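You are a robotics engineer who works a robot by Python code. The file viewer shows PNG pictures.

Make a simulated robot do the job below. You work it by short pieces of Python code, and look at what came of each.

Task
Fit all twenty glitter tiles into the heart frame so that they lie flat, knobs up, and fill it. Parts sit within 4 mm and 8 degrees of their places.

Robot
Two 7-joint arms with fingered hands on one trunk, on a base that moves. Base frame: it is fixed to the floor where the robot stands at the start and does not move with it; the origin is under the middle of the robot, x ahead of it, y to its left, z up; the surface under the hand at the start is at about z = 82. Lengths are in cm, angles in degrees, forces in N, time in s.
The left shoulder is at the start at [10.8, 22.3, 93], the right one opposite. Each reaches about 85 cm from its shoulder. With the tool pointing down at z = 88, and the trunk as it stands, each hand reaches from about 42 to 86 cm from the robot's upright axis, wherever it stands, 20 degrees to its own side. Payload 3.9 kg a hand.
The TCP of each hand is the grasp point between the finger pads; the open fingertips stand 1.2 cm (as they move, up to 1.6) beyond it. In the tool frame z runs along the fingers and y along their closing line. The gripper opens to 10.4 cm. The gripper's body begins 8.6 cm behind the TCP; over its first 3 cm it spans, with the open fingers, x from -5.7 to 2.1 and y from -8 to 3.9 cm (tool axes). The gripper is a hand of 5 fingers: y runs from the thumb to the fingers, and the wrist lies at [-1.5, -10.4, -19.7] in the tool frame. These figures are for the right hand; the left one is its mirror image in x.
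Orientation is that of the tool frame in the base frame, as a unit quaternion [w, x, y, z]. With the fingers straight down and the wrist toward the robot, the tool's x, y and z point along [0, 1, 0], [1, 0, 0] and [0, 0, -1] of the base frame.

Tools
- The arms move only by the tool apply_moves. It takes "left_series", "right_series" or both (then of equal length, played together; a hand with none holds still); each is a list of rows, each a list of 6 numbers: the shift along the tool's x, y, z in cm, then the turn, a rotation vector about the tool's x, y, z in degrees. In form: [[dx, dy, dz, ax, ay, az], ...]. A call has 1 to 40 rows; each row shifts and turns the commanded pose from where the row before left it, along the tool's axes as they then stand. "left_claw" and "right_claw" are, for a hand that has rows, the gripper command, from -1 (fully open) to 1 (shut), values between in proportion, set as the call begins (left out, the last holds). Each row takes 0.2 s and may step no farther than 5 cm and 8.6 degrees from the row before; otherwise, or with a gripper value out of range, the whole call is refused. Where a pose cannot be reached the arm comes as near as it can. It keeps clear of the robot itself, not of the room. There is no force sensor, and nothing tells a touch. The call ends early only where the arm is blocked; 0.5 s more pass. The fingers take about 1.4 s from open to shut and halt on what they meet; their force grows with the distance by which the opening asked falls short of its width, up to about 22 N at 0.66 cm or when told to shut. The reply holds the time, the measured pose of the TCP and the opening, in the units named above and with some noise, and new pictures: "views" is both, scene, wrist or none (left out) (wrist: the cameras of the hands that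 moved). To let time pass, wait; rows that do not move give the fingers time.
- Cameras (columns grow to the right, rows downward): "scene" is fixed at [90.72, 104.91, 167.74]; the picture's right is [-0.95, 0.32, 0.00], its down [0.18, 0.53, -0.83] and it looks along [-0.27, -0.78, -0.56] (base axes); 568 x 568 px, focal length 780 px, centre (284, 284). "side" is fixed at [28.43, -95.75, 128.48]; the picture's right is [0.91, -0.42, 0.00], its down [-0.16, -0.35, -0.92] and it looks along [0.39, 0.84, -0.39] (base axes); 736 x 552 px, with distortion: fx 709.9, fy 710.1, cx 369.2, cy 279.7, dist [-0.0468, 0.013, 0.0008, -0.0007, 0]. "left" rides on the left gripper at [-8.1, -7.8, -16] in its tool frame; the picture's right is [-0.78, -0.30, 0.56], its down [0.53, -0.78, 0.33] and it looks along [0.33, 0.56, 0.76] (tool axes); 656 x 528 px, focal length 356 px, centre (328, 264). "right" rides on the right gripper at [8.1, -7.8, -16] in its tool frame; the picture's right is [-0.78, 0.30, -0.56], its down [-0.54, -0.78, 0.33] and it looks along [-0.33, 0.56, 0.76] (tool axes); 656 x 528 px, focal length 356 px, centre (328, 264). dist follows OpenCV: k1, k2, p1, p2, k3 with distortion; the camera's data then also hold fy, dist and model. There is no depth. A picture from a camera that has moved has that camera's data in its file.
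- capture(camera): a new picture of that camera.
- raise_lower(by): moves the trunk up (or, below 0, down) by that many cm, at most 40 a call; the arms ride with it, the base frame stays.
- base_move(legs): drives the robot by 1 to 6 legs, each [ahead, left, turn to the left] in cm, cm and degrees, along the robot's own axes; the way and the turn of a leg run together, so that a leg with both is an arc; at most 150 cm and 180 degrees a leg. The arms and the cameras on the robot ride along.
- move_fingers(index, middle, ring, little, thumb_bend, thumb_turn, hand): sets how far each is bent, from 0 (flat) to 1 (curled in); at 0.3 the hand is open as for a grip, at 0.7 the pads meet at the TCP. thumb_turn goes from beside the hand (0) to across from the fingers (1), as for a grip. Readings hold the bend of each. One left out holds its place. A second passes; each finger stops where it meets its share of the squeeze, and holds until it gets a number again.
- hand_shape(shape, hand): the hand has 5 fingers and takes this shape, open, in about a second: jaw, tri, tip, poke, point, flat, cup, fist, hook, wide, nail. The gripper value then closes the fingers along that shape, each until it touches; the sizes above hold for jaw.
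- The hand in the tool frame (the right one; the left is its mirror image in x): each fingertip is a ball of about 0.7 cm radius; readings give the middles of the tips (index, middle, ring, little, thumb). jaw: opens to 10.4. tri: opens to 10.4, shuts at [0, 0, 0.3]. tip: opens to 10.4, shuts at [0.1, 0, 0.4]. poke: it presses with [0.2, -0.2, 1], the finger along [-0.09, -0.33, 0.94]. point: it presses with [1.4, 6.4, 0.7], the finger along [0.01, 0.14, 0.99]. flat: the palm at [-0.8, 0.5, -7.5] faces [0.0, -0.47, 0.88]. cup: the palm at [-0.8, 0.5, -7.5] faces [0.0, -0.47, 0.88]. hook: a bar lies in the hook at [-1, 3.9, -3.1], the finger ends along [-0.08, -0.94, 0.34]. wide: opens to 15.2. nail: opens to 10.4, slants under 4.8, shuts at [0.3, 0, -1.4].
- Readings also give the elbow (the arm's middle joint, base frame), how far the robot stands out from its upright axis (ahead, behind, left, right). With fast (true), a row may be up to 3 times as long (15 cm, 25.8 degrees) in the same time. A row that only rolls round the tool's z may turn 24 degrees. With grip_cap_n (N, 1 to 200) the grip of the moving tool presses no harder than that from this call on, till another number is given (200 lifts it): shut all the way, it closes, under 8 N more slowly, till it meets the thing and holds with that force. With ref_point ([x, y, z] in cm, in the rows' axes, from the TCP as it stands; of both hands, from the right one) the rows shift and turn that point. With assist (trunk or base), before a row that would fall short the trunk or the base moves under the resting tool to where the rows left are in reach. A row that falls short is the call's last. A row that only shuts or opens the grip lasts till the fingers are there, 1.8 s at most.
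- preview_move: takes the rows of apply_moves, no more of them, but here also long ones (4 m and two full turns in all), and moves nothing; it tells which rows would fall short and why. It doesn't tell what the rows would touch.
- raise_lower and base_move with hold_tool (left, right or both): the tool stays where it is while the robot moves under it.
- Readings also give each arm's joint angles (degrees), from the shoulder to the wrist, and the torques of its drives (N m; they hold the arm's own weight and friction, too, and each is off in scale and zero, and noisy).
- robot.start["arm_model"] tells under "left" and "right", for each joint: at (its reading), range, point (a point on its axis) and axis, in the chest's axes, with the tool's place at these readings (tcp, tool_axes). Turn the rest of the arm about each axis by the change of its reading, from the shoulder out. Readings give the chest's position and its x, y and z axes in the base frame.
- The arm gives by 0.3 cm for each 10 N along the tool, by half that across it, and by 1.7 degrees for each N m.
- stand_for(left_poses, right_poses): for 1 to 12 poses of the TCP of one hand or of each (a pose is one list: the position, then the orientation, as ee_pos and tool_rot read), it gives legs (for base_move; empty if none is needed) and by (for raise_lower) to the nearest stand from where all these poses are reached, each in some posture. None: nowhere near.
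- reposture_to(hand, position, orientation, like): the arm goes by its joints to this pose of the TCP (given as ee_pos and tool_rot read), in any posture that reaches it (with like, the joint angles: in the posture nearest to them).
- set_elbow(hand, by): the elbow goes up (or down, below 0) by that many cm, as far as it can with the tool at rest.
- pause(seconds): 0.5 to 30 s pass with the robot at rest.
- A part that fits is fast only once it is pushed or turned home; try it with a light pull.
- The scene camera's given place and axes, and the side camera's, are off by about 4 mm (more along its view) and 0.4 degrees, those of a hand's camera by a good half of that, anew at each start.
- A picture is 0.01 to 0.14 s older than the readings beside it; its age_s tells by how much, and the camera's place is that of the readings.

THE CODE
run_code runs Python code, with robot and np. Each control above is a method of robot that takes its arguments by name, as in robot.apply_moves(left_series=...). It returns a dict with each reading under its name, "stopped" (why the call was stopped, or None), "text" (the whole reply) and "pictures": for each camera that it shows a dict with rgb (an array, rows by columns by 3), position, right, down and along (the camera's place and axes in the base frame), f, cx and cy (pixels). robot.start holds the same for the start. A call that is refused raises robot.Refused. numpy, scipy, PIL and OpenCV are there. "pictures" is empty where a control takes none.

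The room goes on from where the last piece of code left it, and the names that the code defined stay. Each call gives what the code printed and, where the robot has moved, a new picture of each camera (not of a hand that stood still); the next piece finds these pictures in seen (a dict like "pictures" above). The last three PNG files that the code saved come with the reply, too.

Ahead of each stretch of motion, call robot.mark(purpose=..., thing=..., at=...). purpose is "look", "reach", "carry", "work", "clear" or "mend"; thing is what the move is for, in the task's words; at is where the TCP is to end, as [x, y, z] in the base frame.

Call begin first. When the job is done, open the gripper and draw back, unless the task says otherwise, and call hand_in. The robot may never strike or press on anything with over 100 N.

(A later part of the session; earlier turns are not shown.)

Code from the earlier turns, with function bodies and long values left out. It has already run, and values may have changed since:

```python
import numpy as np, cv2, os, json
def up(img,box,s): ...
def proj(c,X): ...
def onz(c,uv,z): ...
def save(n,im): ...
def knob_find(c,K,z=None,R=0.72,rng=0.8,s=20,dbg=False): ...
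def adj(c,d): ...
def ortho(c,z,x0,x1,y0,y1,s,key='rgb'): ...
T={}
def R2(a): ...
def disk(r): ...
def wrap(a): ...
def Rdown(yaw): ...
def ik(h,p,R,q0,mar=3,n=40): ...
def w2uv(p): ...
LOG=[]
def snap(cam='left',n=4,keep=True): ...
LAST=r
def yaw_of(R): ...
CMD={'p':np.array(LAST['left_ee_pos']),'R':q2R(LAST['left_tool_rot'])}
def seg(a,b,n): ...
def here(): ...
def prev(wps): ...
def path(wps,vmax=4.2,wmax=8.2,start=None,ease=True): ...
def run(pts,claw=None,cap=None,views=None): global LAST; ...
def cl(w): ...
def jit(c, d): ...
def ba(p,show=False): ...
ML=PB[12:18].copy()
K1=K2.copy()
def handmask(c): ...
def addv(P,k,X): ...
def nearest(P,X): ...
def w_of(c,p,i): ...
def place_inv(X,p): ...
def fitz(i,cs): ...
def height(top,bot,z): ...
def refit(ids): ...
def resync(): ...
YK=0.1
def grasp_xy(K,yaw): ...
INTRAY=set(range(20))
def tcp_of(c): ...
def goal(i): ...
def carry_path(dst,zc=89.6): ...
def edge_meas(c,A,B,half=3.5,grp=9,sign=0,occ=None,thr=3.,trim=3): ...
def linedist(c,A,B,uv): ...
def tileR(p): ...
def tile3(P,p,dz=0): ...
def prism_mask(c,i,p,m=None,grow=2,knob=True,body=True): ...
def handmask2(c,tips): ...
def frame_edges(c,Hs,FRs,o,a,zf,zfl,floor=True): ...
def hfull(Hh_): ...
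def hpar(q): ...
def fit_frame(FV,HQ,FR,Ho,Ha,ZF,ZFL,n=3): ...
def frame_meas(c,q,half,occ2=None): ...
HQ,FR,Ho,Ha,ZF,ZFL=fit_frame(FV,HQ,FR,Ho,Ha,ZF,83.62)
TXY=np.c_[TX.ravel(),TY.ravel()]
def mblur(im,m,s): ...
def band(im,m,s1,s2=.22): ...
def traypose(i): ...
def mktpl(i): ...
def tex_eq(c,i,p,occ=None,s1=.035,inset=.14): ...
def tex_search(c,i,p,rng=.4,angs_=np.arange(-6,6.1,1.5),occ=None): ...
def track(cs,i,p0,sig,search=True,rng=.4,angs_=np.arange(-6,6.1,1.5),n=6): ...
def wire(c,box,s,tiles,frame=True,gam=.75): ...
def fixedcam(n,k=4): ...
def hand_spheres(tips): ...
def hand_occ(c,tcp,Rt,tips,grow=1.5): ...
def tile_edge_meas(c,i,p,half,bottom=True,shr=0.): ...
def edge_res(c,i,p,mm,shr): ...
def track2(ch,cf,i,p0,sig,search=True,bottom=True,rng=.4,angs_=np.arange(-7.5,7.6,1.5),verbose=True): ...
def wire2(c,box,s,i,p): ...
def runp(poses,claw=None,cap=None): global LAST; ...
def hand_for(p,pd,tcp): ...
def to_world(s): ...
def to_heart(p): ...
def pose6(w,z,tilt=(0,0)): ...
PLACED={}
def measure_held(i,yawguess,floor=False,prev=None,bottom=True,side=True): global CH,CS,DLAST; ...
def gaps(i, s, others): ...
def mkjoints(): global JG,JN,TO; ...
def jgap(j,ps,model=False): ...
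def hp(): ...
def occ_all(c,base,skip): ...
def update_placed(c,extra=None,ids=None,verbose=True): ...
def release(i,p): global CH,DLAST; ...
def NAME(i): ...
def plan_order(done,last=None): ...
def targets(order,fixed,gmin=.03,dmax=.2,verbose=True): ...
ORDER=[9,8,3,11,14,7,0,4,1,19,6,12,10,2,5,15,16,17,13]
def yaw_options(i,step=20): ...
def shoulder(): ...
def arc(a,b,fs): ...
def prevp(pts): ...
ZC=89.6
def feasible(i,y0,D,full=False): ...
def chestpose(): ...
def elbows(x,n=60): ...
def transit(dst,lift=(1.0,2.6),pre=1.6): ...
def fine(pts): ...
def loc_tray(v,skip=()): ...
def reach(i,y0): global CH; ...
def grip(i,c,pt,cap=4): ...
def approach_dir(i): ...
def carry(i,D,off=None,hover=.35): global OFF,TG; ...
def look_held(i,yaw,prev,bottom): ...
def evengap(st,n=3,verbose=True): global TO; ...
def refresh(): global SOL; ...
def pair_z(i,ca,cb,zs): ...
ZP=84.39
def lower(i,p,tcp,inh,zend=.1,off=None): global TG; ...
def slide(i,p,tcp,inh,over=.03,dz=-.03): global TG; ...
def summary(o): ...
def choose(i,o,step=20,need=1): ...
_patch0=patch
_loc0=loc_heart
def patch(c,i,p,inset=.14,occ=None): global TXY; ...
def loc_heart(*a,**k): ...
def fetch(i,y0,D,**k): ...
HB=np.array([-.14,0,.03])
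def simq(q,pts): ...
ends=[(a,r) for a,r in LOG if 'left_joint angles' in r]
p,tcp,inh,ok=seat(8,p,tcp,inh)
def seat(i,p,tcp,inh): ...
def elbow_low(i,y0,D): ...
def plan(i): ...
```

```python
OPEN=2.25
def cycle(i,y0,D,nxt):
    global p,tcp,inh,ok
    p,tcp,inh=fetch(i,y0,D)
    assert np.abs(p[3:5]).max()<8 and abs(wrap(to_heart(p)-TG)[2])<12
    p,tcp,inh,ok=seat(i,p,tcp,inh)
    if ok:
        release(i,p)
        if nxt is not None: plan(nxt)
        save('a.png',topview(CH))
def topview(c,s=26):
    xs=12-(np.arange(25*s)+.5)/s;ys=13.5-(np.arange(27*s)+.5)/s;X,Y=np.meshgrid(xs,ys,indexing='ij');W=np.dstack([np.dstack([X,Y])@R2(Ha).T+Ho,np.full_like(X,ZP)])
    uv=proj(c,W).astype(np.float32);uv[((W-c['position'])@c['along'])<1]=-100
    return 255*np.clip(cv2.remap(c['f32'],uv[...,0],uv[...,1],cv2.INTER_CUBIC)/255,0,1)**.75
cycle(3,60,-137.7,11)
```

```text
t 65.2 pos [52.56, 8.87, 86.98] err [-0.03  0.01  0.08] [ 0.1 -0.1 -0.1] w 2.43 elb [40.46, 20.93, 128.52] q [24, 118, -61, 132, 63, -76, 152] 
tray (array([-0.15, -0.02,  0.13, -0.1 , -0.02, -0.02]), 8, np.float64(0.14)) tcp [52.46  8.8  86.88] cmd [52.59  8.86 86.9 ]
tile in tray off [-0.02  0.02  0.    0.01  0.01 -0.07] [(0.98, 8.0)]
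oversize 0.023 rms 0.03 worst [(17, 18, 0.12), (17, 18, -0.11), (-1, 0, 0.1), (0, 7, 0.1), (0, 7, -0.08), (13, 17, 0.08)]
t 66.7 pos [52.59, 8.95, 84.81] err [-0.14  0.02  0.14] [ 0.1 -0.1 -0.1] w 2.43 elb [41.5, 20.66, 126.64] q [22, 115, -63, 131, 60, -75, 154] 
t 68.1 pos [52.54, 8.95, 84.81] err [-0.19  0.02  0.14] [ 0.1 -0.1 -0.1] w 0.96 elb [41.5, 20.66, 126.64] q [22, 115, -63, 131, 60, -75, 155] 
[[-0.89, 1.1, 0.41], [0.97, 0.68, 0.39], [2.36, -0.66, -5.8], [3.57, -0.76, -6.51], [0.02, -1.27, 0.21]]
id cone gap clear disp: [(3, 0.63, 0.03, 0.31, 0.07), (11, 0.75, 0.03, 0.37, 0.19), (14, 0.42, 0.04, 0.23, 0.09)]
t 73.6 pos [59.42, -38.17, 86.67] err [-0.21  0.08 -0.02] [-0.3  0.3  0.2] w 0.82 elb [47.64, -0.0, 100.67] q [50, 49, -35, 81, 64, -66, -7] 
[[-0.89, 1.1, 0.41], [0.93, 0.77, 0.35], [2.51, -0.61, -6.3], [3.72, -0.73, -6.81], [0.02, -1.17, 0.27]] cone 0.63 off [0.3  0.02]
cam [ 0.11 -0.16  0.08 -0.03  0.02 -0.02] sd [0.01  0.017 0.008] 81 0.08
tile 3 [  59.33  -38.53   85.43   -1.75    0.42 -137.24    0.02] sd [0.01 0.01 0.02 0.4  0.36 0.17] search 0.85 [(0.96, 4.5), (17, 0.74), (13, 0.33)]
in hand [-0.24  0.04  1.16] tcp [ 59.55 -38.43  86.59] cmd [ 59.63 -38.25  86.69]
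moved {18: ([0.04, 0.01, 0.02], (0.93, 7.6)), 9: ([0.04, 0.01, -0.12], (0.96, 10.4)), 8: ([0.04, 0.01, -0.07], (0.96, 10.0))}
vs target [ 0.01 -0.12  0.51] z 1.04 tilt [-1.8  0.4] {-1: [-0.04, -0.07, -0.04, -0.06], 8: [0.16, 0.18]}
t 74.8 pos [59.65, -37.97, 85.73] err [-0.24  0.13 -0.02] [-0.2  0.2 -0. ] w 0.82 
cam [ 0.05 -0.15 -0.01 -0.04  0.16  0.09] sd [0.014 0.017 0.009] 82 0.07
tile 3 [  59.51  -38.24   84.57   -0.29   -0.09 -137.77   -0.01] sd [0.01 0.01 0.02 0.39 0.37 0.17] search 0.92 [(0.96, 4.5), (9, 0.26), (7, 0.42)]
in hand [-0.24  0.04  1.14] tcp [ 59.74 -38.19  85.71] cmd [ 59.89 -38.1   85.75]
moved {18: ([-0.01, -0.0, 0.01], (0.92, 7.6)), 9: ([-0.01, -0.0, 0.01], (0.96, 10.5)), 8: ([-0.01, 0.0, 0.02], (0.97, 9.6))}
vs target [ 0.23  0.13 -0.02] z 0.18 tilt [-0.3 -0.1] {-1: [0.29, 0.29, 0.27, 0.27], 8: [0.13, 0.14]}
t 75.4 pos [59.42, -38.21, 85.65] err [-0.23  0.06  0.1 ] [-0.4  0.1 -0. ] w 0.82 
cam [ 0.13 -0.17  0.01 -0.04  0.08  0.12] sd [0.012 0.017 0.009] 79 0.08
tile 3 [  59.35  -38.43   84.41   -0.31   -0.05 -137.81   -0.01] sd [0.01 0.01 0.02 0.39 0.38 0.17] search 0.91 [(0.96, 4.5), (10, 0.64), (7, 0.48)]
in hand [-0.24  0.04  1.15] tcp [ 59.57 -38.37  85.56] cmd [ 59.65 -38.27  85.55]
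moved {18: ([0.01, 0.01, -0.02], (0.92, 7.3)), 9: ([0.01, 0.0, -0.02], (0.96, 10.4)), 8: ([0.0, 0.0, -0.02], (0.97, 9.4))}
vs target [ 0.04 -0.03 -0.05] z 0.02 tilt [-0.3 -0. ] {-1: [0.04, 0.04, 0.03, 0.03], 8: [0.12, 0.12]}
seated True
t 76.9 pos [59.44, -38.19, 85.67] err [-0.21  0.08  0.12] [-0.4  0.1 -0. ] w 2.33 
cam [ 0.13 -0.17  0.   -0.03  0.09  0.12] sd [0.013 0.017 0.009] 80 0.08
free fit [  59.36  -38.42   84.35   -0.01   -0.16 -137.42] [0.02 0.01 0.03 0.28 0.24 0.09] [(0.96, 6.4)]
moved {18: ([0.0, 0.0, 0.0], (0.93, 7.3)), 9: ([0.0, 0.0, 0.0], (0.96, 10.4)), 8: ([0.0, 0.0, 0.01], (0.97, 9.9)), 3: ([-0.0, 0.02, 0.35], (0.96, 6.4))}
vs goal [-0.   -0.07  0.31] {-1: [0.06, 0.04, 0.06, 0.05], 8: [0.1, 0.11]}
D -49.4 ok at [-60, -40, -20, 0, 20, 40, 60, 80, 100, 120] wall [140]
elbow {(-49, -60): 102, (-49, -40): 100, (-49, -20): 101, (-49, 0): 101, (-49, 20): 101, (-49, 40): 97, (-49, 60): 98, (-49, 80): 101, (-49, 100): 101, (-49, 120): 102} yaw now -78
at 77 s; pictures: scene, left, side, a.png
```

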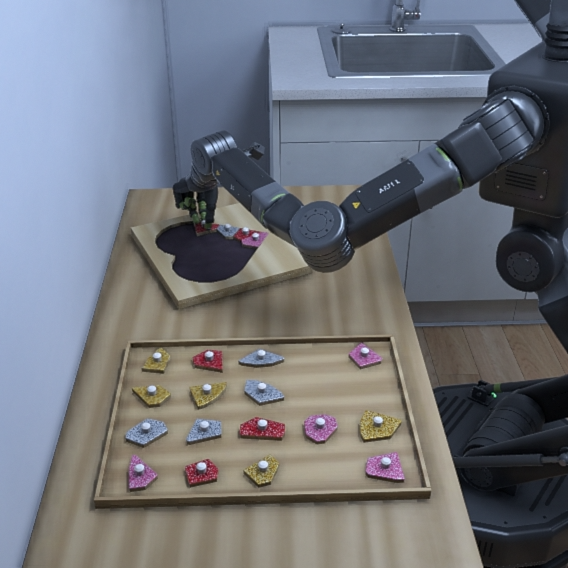

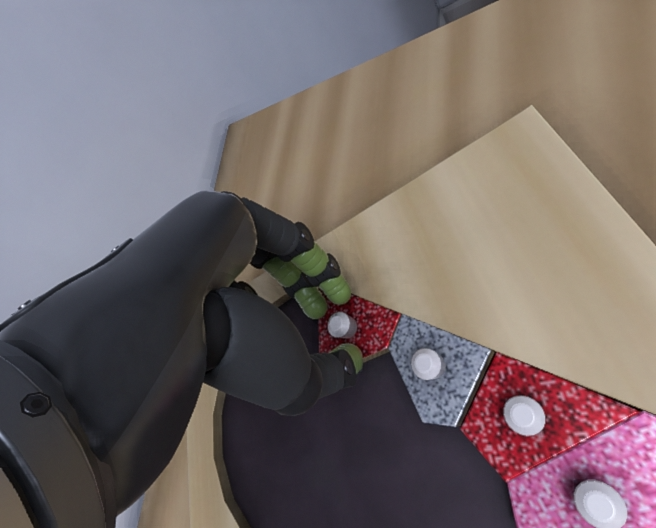

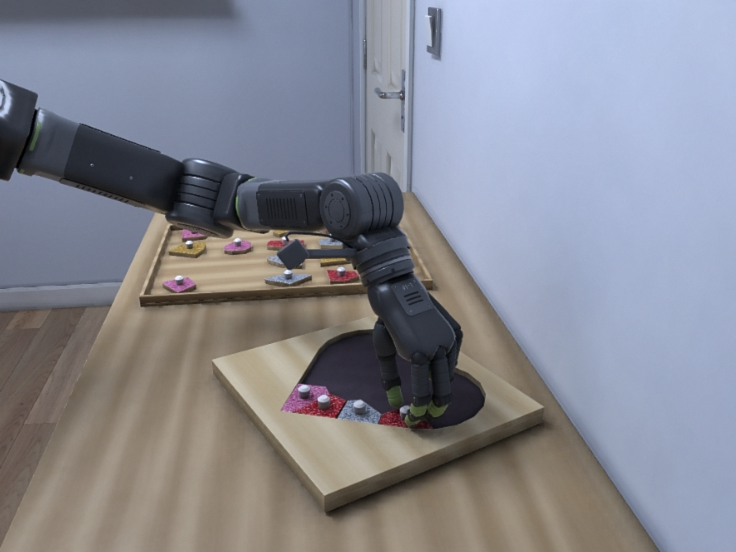

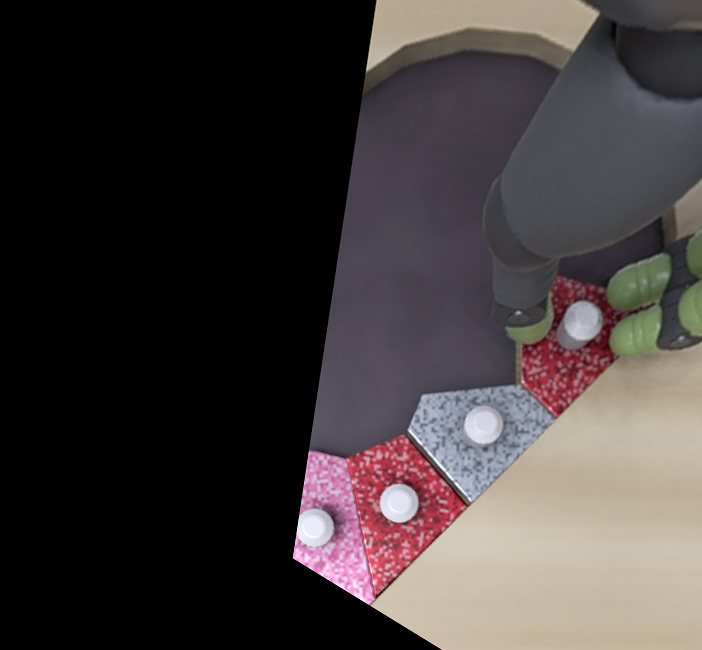

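```python
cycle(11,0,-49.4,14)
```

```text
t 81.9 pos [73.94, 19.84, 86.91] err [-0.15  0.13  0.01] [-0.1 -0.1 -0.3] w 2.33 elb [40.09, 23.33, 125.87] q [33, 115, -84, 81, 107, -12, 28] 
tray (array([ 0.02,  0.02,  0.06, -0.07,  0.  ,  0.07]), 8, np.float64(0.18)) tcp [73.95 19.83 86.77] cmd [74.09 19.71 86.9 ]
tile in tray off [ 0.    0.    0.   -0.01 -0.    0.02] [(0.98, 8.3)]
oversize 0.022 rms 0.027 worst [(17, 18, 0.11), (0, 7, 0.1), (17, 18, -0.1), (-1, 0, 0.09), (0, 7, -0.08), (-1, 17, 0.06)]
t 82.7 pos [74.06, 19.7, 84.85] err [-0.18  0.14  0.07] [-0.1  0.1  0. ] w 2.33 elb [40.99, 22.47, 125.16] q [30, 112, -84, 80, 105, -10, 32] 
t 84.1 pos [74.06, 19.7, 84.86] err [-0.18  0.14  0.08] [-0.1  0.1  0. ] w 0.82 elb [40.94, 22.27, 124.83] q [30, 112, -84, 80, 105, -10, 32] 
[[-0.92, 0.5, 0.47], [0.91, 1.09, 0.4], [2.53, -0.66, -5.5], [3.66, -0.74, -6.18], [0.01, -1.38, 0.27]]
id cone gap clear disp: [(11, 0.75, 0.03, 0.37, 0.18), (14, 0.42, 0.03, 0.22, 0.07), (7, 0.19, 0.12, 0.21, 0.04)]
t 89.1 pos [58.9, -34.15, 86.69] err [-0.32  0.07 -0.  ] [0.2 0.2 0.3] w 0.01 elb [46.56, 3.39, 99.07] q [40, 51, -29, 97, 42, -74, 31] 
[[-0.75, 0.18, 0.37], [0.83, 0.33, 0.3], [2.52, -0.61, -6.24], [3.61, -0.73, -6.8], [-0.02, -0.62, 0.22]] cone 0.75 off [0.2  0.22]
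cam [ 0.15 -0.06  0.02 -0.07  0.02  0.03] sd [0.034 0.023 0.026] 82 0.16
tile 11 [ 59.62 -34.24  85.48   0.62   0.68 -51.18   0.03] sd [0.05 0.04 0.06 1.8  1.89 1.68] search 0.2 [(0.38, 1.6), (1, 0.26)]
in hand [0.41 0.37 1.17] tcp [ 59.07 -34.24  86.65] cmd [ 59.22 -34.22  86.69]
moved {18: ([-0.01, 0.02, 0.03], (0.94, 11.0)), 9: ([-0.01, 0.02, 0.05], (0.97, 10.2)), 8: ([-0.0, 0.02, 0.01], (0.97, 9.8)), 3: ([0.01, 0.02, 0.05], (0.98, 9.7))}
vs target [ 0.59  0.19 -2.03] z 1.09 tilt [0.6 0.7] {8: [0.84, 0.94], 3: [0.12, 0.28]}
t 90.3 pos [58.65, -34.21, 85.68] err [-0.17  0.03 -0.02] [ 0.2 -0.1 -0.1] w 0.01 
cam [ 0.01 -0.09  0.09 -0.14  0.02  0.06] sd [0.064 0.033 0.038] 64 0.09
tile 11 [ 59.31 -34.31  84.5    0.67  -0.3  -50.12   0.03] sd [0.04 0.04 0.05 1.11 1.16 1.32] search 0.39 [(0.4, 1.5), (1, 0.12), (1, 1.51)]
in hand [0.44 0.42 1.19] tcp [ 58.69 -34.29  85.67] cmd [ 58.82 -34.24  85.7 ]
moved {18: ([-0.05, 0.0, 0.06], (0.94, 10.3)), 9: ([-0.04, 0.0, 0.06], (0.97, 10.2)), 8: ([-0.04, 0.01, 0.06], (0.97, 9.7)), 3: ([-0.03, 0.01, 0.08], (0.98, 8.6))}
vs target [ 0.28  0.15 -1.03] z 0.11 tilt [ 0.7 -0.3] {8: [0.59, 0.63], 3: [0.12, 0.21]}
t 90.9 pos [58.41, -34.39, 85.68] err [-0.13  0.04  0.12] [-0.   0.1 -0. ] w 0.01 
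cam [ 0.02  0.01  0.12 -0.08  0.04  0.18] sd [0.069 0.029 0.037] 60 0.11
tile 11 [ 59.14 -34.52  84.41   0.03  -0.08 -49.82   0.03] sd [0.04 0.03 0.04 1.02 1.15 1.28] search 0.41 [(0.44, 1.5), (1, 0.21), (1, 0.01)]
in hand [0.43 0.45 1.18] tcp [ 58.51 -34.46  85.59] cmd [ 58.54 -34.43  85.56]
moved {18: ([0.02, -0.03, 0.04], (0.94, 9.9)), 9: ([0.02, -0.03, 0.02], (0.97, 10.1)), 8: ([0.02, -0.02, 0.04], (0.97, 9.2)), 3: ([0.02, -0.01, 0.03], (0.98, 8.2))}
vs target [ 0.08 -0.04 -0.81] z 0.02 tilt [ 0.  -0.1] {8: [0.37, 0.39], 3: [-0.04, 0.03]}
seated True
t 92.1 pos [58.4, -34.39, 85.66] err [-0.14  0.04  0.1 ] [-0.1  0.1 -0.1] w 2.13 
cam [ 0.04  0.01  0.11 -0.08  0.04  0.17] sd [0.077 0.03  0.042] 60 0.12
free fit [ 58.98 -34.59  84.24   0.3   -0.01 -47.2 ] [0.05 0.02 0.08 1.52 1.51 0.85] [(0.17, 4.3)]
moved {18: ([0.02, -0.01, 0.01], (0.94, 9.9)), 9: ([0.02, -0.01, -0.01], (0.97, 10.1)), 8: ([0.02, -0.01, 0.0], (0.97, 9.6)), 3: ([0.01, -0.0, 0.0], (0.98, 8.1)), 11: ('low', (0.13, 4.3))}
vs goal [ 0.21 -0.15 -0.42] {8: [0.35, 0.37], 3: [-0.03, 0.03]}
D -56.1 ok at [-60, -40, -20, 0, 20, 40, 60, 80, 100] wall [-140, -120, -100, -80, 140, 160]
elbow {(-56, -60): 100, (-56, -40): 100, (-56, -20): 100, (-56, 0): 100, (-56, 20): 100, (-56, 40): 97, (-56, 60): 96, (-56, 80): 97, (-56, 100): 99} yaw now -46
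at 92 s; pictures: scene, left, side, a.png
```

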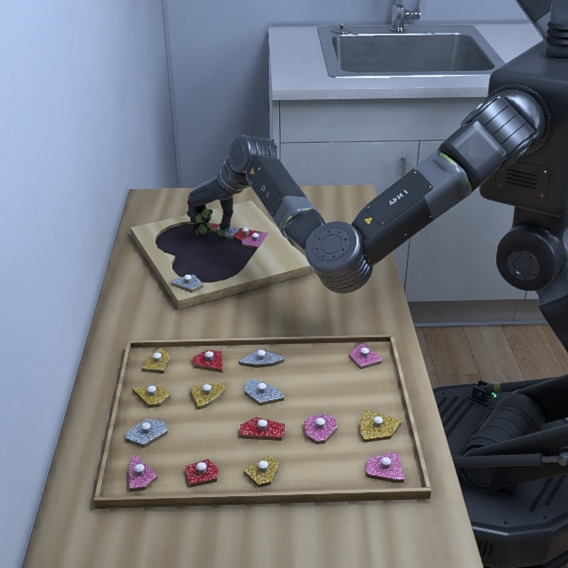

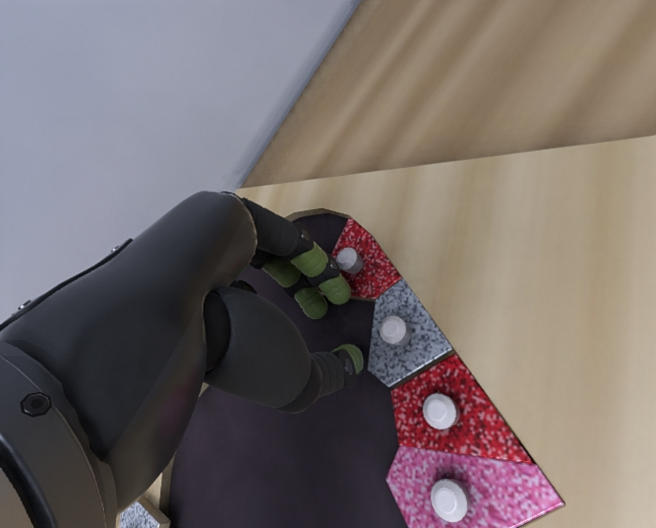

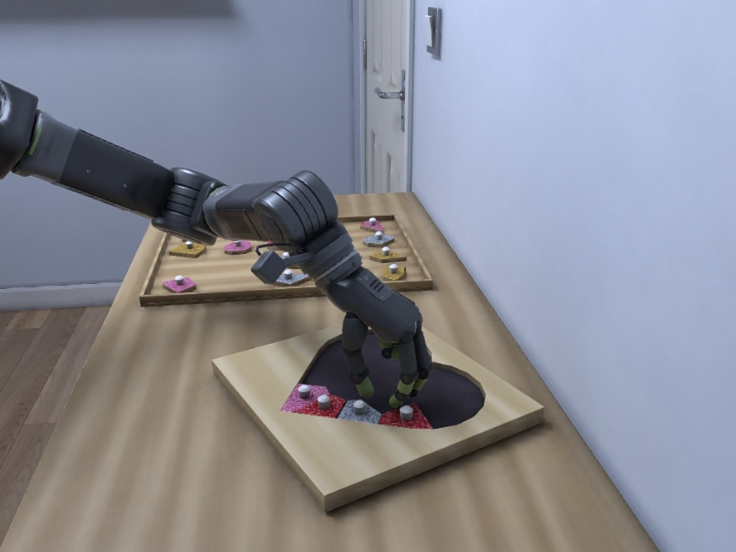

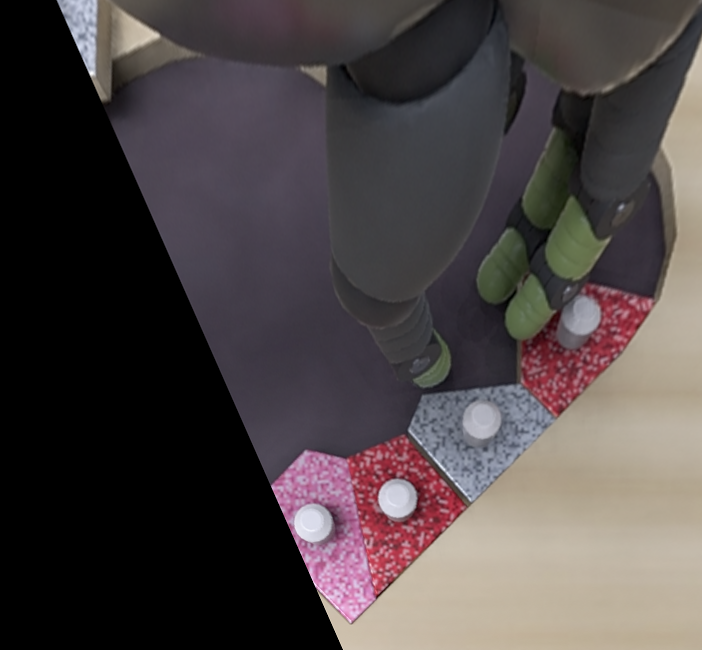

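```python
del PLACED[11]
sc=fixedcam('scene',8)
k=knob_find(sc,np.r_[onz(sc,(188,276),ZF+1.84)],rng=1.0);print(k[2].round(2),int(k[1]))
Kd=k[2]
Pw=None;best=[]
im=ortho(sc,ZF+.8,Kd[0]-6,Kd[0]+6,Kd[1]-6,Kd[1]+6,50,'f32')
f=(im[...,2]-im[...,0])/(im.sum(2)+1);f=cv2.GaussianBlur(f,(0,0),3)
for a in range(-180,180,3):
    m=np.zeros((600,600),np.uint8);Q=T[11]@R2(a).T;cv2.fillPoly(m,[np.round(np.c_[300-Q[:,1]*50,300-Q[:,0]*50]).astype(np.int32)],1)
    ring=(cv2.dilate(m,disk(20))-m)>0;L=im.mean(2)>60
    best.append((f[m>0].mean()-f[ring&L].mean(),a))
best.sort(reverse=True);print(best[:4]);a11=best[0][1]
p11=np.r_[Kd[:2],ZF+.78,0,0,a11];print('heart coords',to_heart(p11).round(1))
save('a.png',np.hstack([wire(sc,(160,255,220,315),12,{11:p11}),wire(CH,(100,470,200,528),12,{11:p11})[:696].repeat(1,0)[:696][np.clip(np.arange(720),0,695)]]))
```

```text
[ 67.79 -17.74  86.19] 79
[(np.float32(0.06632335), 78), (np.float32(0.06622601), 75), (np.float32(0.06537324), -45), (np.float32(0.064922445), 81)]
heart coords [10.  11.  71.1]
at 92 s; pictures: a.png
```

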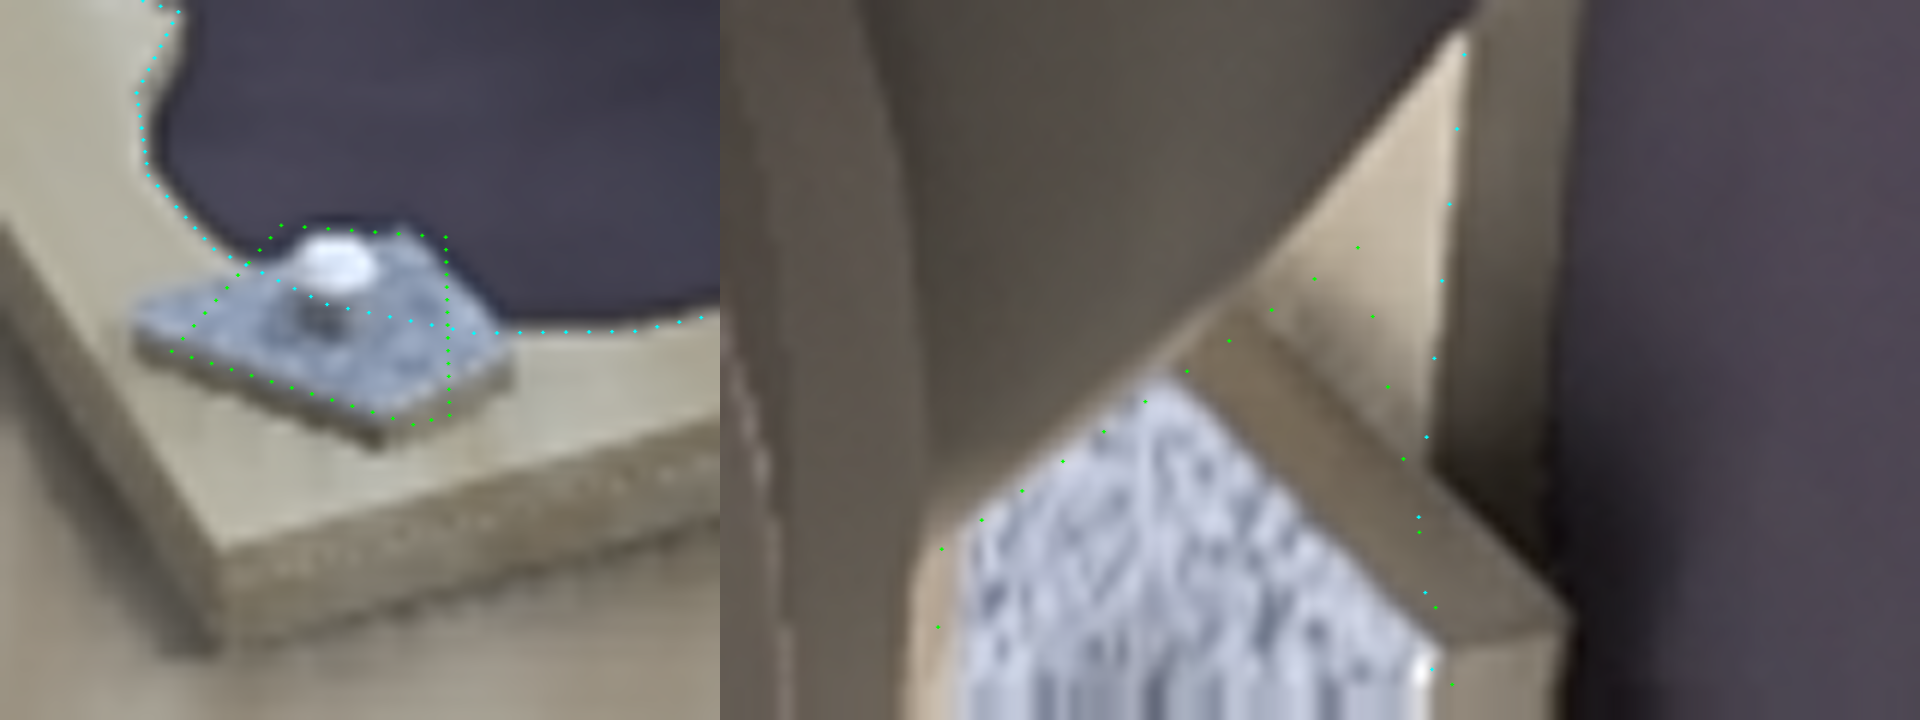

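```python
p11[5]=-45;y=CMD['yaw'];g=grasp_xy(p11,y)-HB[:2]
robot.mark(purpose='mend',thing='silver glitter tile that slipped out',at=[*map(float,g),86.4])
a=here();run([a+[0,0,1,0],a+[0,0,2.6,0]]+path([[*(a[:2]*.7+g*.3),89.6,y],[*(a[:2]*.1+g*.9),89.6,y],[*g,88.7,y]],start=a+[0,0,2.6,0]),claw=cl(2.6))
v=snap(n=4);c=loc_heart(v,LAST['left_fingertips'],None,{**PLACED,11:p11});CH=c
pt,sd,inf,sh=track2(c,[],11,p11,[.3,.3,.03,.5,.5,6],rng=.6,angs_=np.arange(-12,12.1,1.5))
save('a.png',wire(c,(280,260,420,410),5,{11:pt}))
```

```text
t 94.2 pos [67.78, -17.5, 88.94] err [-0.08  0.17  0.24] [-0.2  0.3 -0. ] w 2.42 elb [46.18, 16.89, 110.68] q [11, 83, -12, 96, 69, -52, 23] 
cam [ 0.17  0.07  0.02 -0.05 -0.01  0.16] sd [0.01  0.006 0.02 ] 164 0.08
tile 11 [ 67.85 -17.57  85.16  -0.21  -0.02 -50.31   0.01] sd [0.01 0.   0.02 0.25 0.18 0.08] search 0.85 [(0.95, 8.7), (25, 0.24)]
at 94 s; pictures: scene, left, side, a.png
```

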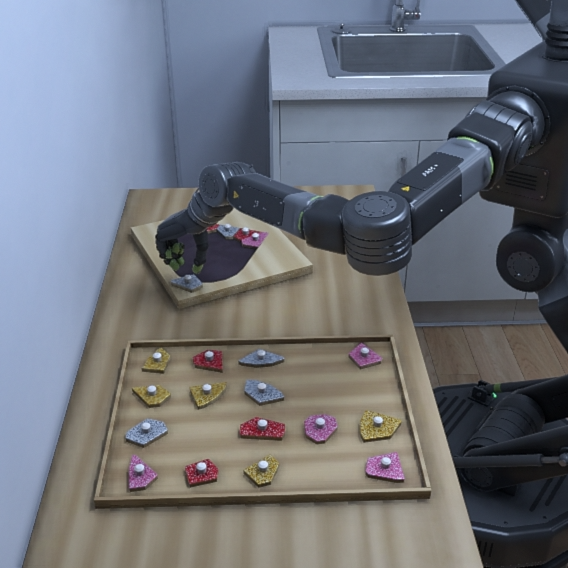

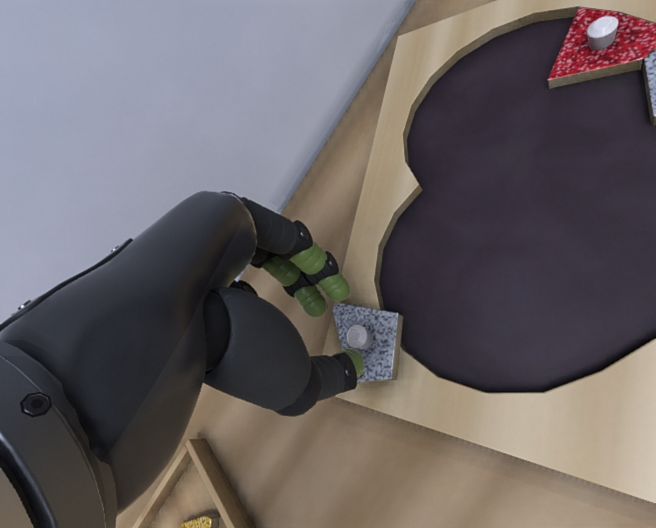

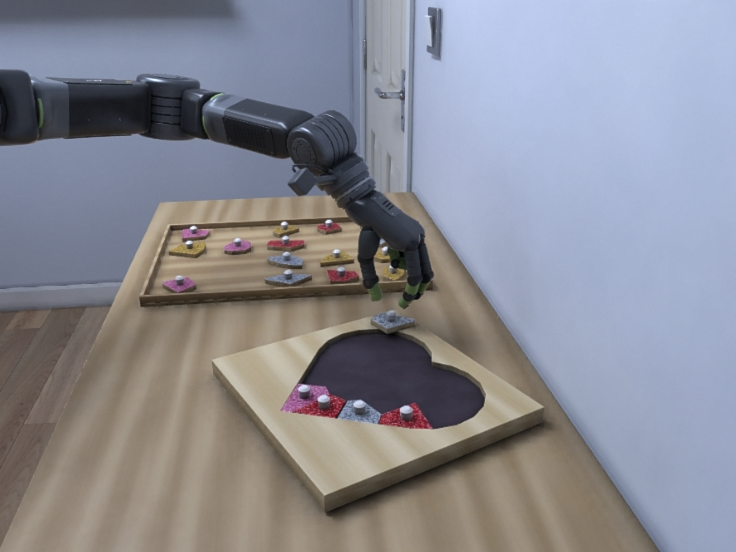

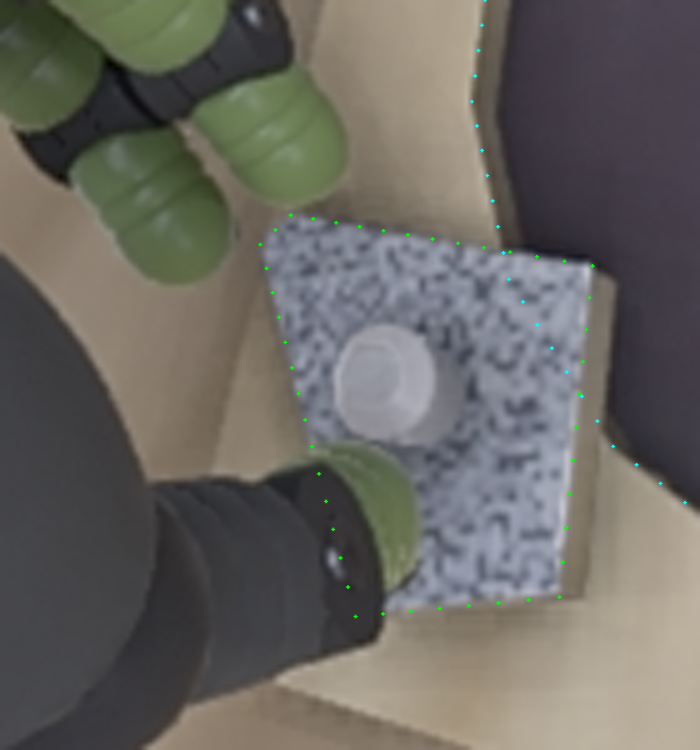

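```python
XK=-.07;GW=.35
def grip(i,c,pt,cap=6):
    tcp,Rt=tcp_of(c);y=CMD['yaw'];want=np.r_[pt[:2]-Rt[:2,:2]@[XK,YK],pt[2]+1.22];e=np.r_[CMD['p']+want-tcp,y]
    run([e+[0,0,1.,0],e+[0,0,.3,0],e])
    v=snap(n=2);c2=adj(v,ML);c2['occ']=handmask2(c2,LAST['left_fingertips']);c2['ks']=c.get('ks',1.);tcp,Rt=tcp_of(c2)
    q0=np.r_[tcp+Rt@[XK,YK,1.22],0,0,pt[5]];q,sd,inf,sc=track([c2],i,q0,[.2,.2,.1,.1,.1,.3],True,.4,[0]);k=(q[:3]-tcp)@Rt;print('knob in tool',k.round(2),sd[:3].round(2),inf)
    rows=[e]
    if inf and inf[0][0]>.7 and (abs(k[0]-XK)>.08 or abs(k[1]-YK)>.15):
        e=e+np.r_[Rt[:2,:2]@(k[:2]-[XK,YK]),0,0];rows=[e,e]
    r=run(rows,claw=cl(GW),cap=cap);print(r['left_fingertips']);INTRAY.discard(i)
robot.mark(purpose='mend',thing='silver glitter tile that slipped out',at=[*map(float,pt[:2]),86.4])
grip(11,c,pt)
v=snap(n=2);save('a.png',up(v['f32'],(280,260,420,410),5))
```

```text
t 95.3 pos [67.71, -17.34, 86.42] err [-0.07  0.12  0.11] [-0.1  0.2 -0. ] w 2.45 elb [45.95, 17.31, 109.76] q [9, 82, -13, 95, 67, -49, 23] 
knob in tool [-0.06  0.15  1.07] [0.02 0.   0.04] [(0.93, 5.2)]
t 96.9 pos [67.71, -17.35, 86.41] err [-0.07  0.11  0.1 ] [-0.1  0.2 -0. ] w 0.81 elb [45.95, 17.31, 109.76] q [9, 82, -13, 95, 67, -49, 23] 
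[[-0.94, 1.06, 0.46], [0.88, 1.25, 0.27], [2.56, -0.73, -6.03], [3.62, -0.82, -6.56], [-0.03, -0.97, 0.34]]
at 97 s; pictures: scene, left, side, a.png
```

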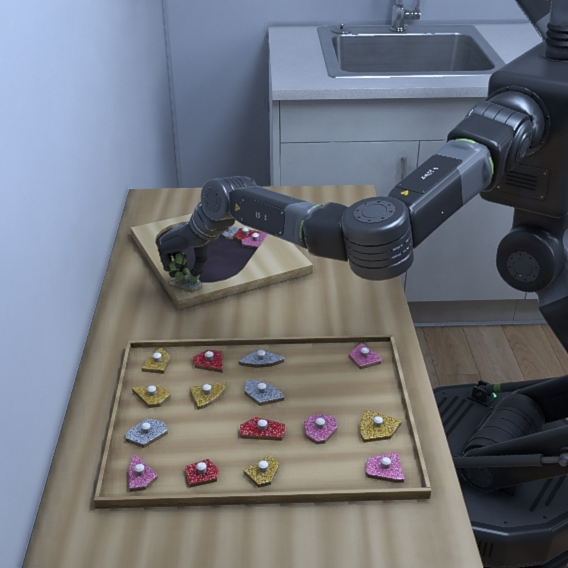

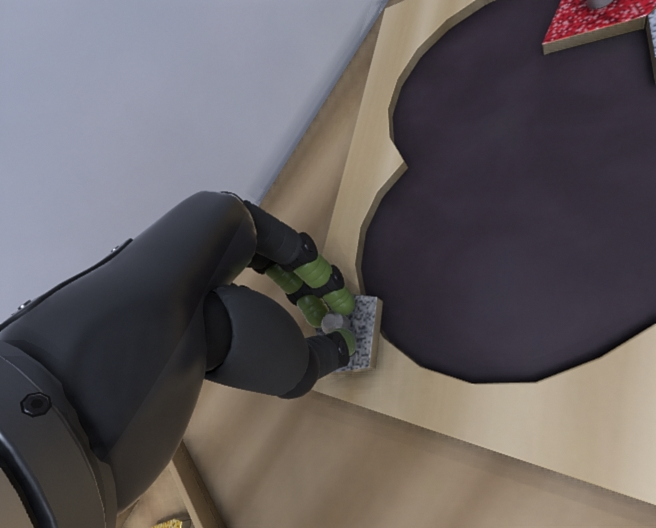

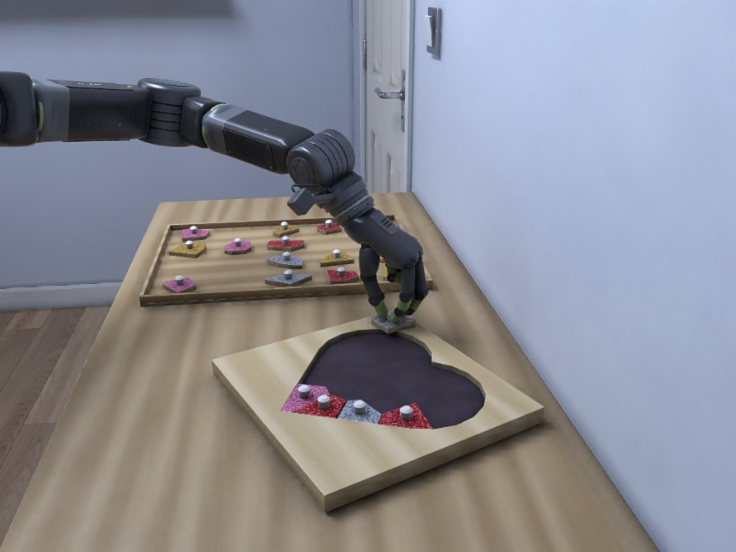

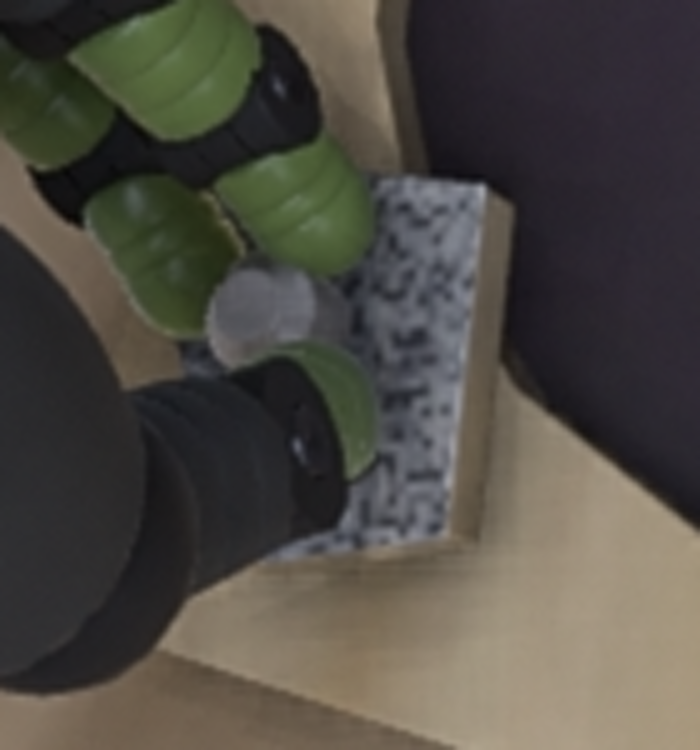

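```python
_track2=track2
def track2(*a,**k):
    global NCC
    o=_track2(*a,**k);NCC=o[2][0][0] if o[2] and isinstance(o[2][0][0],float) else 0;return o
_look=look_held
def look_held(i,yaw,prev,bottom):
    assert LAST['left_grip_width']>.5,'hand is empty'
    o=_look(i,yaw,prev,bottom);assert NCC>.62,'tile not recognised';return o
def carry(i,D,off=None,hover=.35,y_in=0.):
    global TG,OFF
    TG=targets([j for j in ORDER if j not in PLACED],hp(),verbose=3)[i];m,u=approach_dir(i)
    OFF=u*((.3 if m>.45 else .45 if m>0 else 0) if off is None else off);w=to_world(TG+np.r_[OFF,0]);y1=CMD['yaw']+D+wrap(w[2]-y_in-D)
    xy=w[:2]-Rdown(y1)[:2,:2]@[0,.15];robot.mark(purpose='carry',thing=NAME(i),at=[*map(float,to_world(TG)[:2]),85.55])
    e=np.r_[xy,ZF+hover+2.02,y1];e[:3]-=HB
    r=run(fine(transit(e,lift=(.8,2.4))));print(r['left_fingertips'],'cone',round(m,2),'off',OFF.round(2))
    return look_held(i,w[2],None,True)
def finish(i,nxt):
    global p,tcp,inh,ok
    assert np.abs(p[3:5]).max()<8 and abs(wrap(to_heart(p)-TG)[2])<12
    p,tcp,inh,ok=seat(i,p,tcp,inh)
    if ok:
        release(i,p)
        if nxt is not None: plan(nxt)
        save('a.png',topview(CH,20))
def cycle(i,y0,D,nxt):
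    global p,tcp,inh
    p,tcp,inh=fetch(i,y0,D);finish(i,nxt)
def fetch(i,y0,D,**k):
    c,pt=reach(i,y0);assert np.abs(pt-traypose(i))[:2].max()<.25;refresh();grip(i,c,pt)
    f=LAST['left_fingertips'];assert .55<LAST['left_grip_width']<1.15 and abs(f[0][1]-f[1][1])<.55,'lopsided';return carry(i,D,**k)
p,tcp,inh=carry(11,0,y_in=pt[5]);finish(11,14)
```

```text
id cone gap clear disp: [(11, 0.75, 0.03, 0.37, 0.18), (14, 0.42, 0.03, 0.22, 0.06), (7, 0.19, 0.12, 0.2, 0.04)]
t 99.4 pos [59.05, -34.11, 86.87] err [-0.21  0.04  0.18] [-0.3 -0.1 -0.4] w 0.87 elb [46.65, 3.33, 98.83] q [40, 51, -29, 98, 39, -76, 36] 
[[-0.93, 0.98, 0.43], [0.87, 1.15, 0.28], [2.51, -0.39, -6.48], [3.74, -0.5, -7.09], [-0.11, -0.98, 0.16]] cone 0.75 off [0.2  0.22]
cam [-0.02 -0.1   0.13 -0.03 -0.   -0.02] sd [0.036 0.023 0.025] 78 0.13
tile 11 [ 59.38 -34.33  85.7    0.85  -1.14 -48.11   0.01] sd [0.02 0.01 0.03 0.67 0.62 0.32] search 0.82 [(0.94, 2.9), (18, 0.37), (11, 0.31)]
in hand [0.06 0.23 1.11] tcp [ 59.18 -34.2   86.81] cmd [ 59.26 -34.15  86.69]
moved {18: ([-0.01, 0.02, -0.11], (0.94, 10.2)), 9: ([-0.01, 0.01, -0.09], (0.97, 10.2)), 8: ([-0.01, 0.0, -0.11], (0.96, 9.8)), 3: ([-0.02, -0.0, -0.1], (0.97, 10.3))}
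vs target [0.35 0.13 0.87] z 1.31 tilt [ 0.8 -1.1] {8: [0.7, 0.6], 3: [0.21, 0.13]}
t 100.6 pos [58.96, -34.0, 85.61] err [-0.16  0.06  0.13] [-0.1  0.1  0.1] w 0.88 
cam [ 0.06 -0.01  0.12 -0.12  0.03  0.2 ] sd [0.057 0.029 0.035] 66 0.12
tile 11 [ 59.13 -34.17  84.46   0.5    0.22 -48.45   0.02] sd [0.02 0.01 0.04 0.61 0.72 0.3 ] search 0.86 [(0.94, 2.9), (10, 0.06), (2, 0.24)]
in hand [0.05 0.21 1.09] tcp [ 58.96 -34.04  85.55] cmd [ 59.12 -34.06  85.48]
moved {18: ([-0.06, 0.04, 0.05], (0.94, 10.2)), 9: ([-0.05, 0.04, 0.06], (0.96, 10.2)), 8: ([-0.04, 0.04, 0.06], (0.96, 9.8)), 3: ([-0.03, 0.03, 0.05], (0.97, 9.6))}
vs target [0.12 0.32 0.62] z 0.07 tilt [0.5 0.2] {8: [0.51, 0.44], 3: [0.35, 0.3]}
t 101.3 pos [58.83, -34.39, 85.58] err [-0.2  -0.01  0.2 ] [0.  0.5 0.1] w 0.85 
cam [ 0.02 -0.17  0.13 -0.26  0.02  0.08] sd [0.068 0.033 0.042] 63 0.09
tile 11 [ 59.03 -34.48  84.47   0.25   0.05 -48.86   0.02] sd [0.02 0.01 0.04 0.62 0.76 0.3 ] search 0.85 [(0.94, 2.9), (10, 0.09), (3, 0.38)]
in hand [0.05 0.19 1.08] tcp [ 58.89 -34.35  85.55] cmd [ 59.03 -34.38  85.38]
moved {18: ([0.02, 0.0, -0.03], (0.94, 9.8)), 9: ([0.01, -0.0, -0.03], (0.96, 10.2)), 8: ([0.01, -0.0, 0.0], (0.97, 9.3)), 3: ([0.01, -0.0, -0.01], (0.97, 8.8))}
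vs target [-0.02 -0.    0.16] z 0.08 tilt [0.3 0.1] {8: [0.32, 0.28], 3: [0.04, 0.02]}
seated True
t 102.9 pos [58.82, -34.4, 85.57] err [-0.21 -0.02  0.19] [0.  0.5 0.1] w 2.27 
cam [ 0.   -0.18  0.14 -0.27  0.01  0.07] sd [0.067 0.033 0.042] 64 0.1
free fit [ 58.94 -34.47  84.48   0.57  -0.45 -49.93] [0.03 0.01 0.05 0.53 0.53 0.23] [(0.92, 4.4)]
moved {18: ([-0.02, 0.01, -0.01], (0.94, 9.8)), 9: ([-0.02, 0.01, -0.0], (0.96, 10.2)), 8: ([-0.01, 0.01, -0.02], (0.96, 9.8)), 3: ([-0.02, -0.03, -0.53], (0.97, 8.7)), 11: ([-0.04, 0.01, -1.32], (0.92, 4.4))}
vs goal [ 0.07 -0.09 -0.77] {8: [0.26, 0.3], 3: [0.04, 0.09]}
D -56.1 ok at [-60, -40, -20, 0, 20, 40, 60, 80, 100] wall [-140, -120, -100, -80, 140, 160]
elbow {(-56, -60): 100, (-56, -40): 100, (-56, -20): 100, (-56, 0): 100, (-56, 20): 100, (-56, 40): 97, (-56, 60): 96, (-56, 80): 96, (-56, 100): 99} yaw now -46
at 103 s; pictures: scene, left, side, a.png
```

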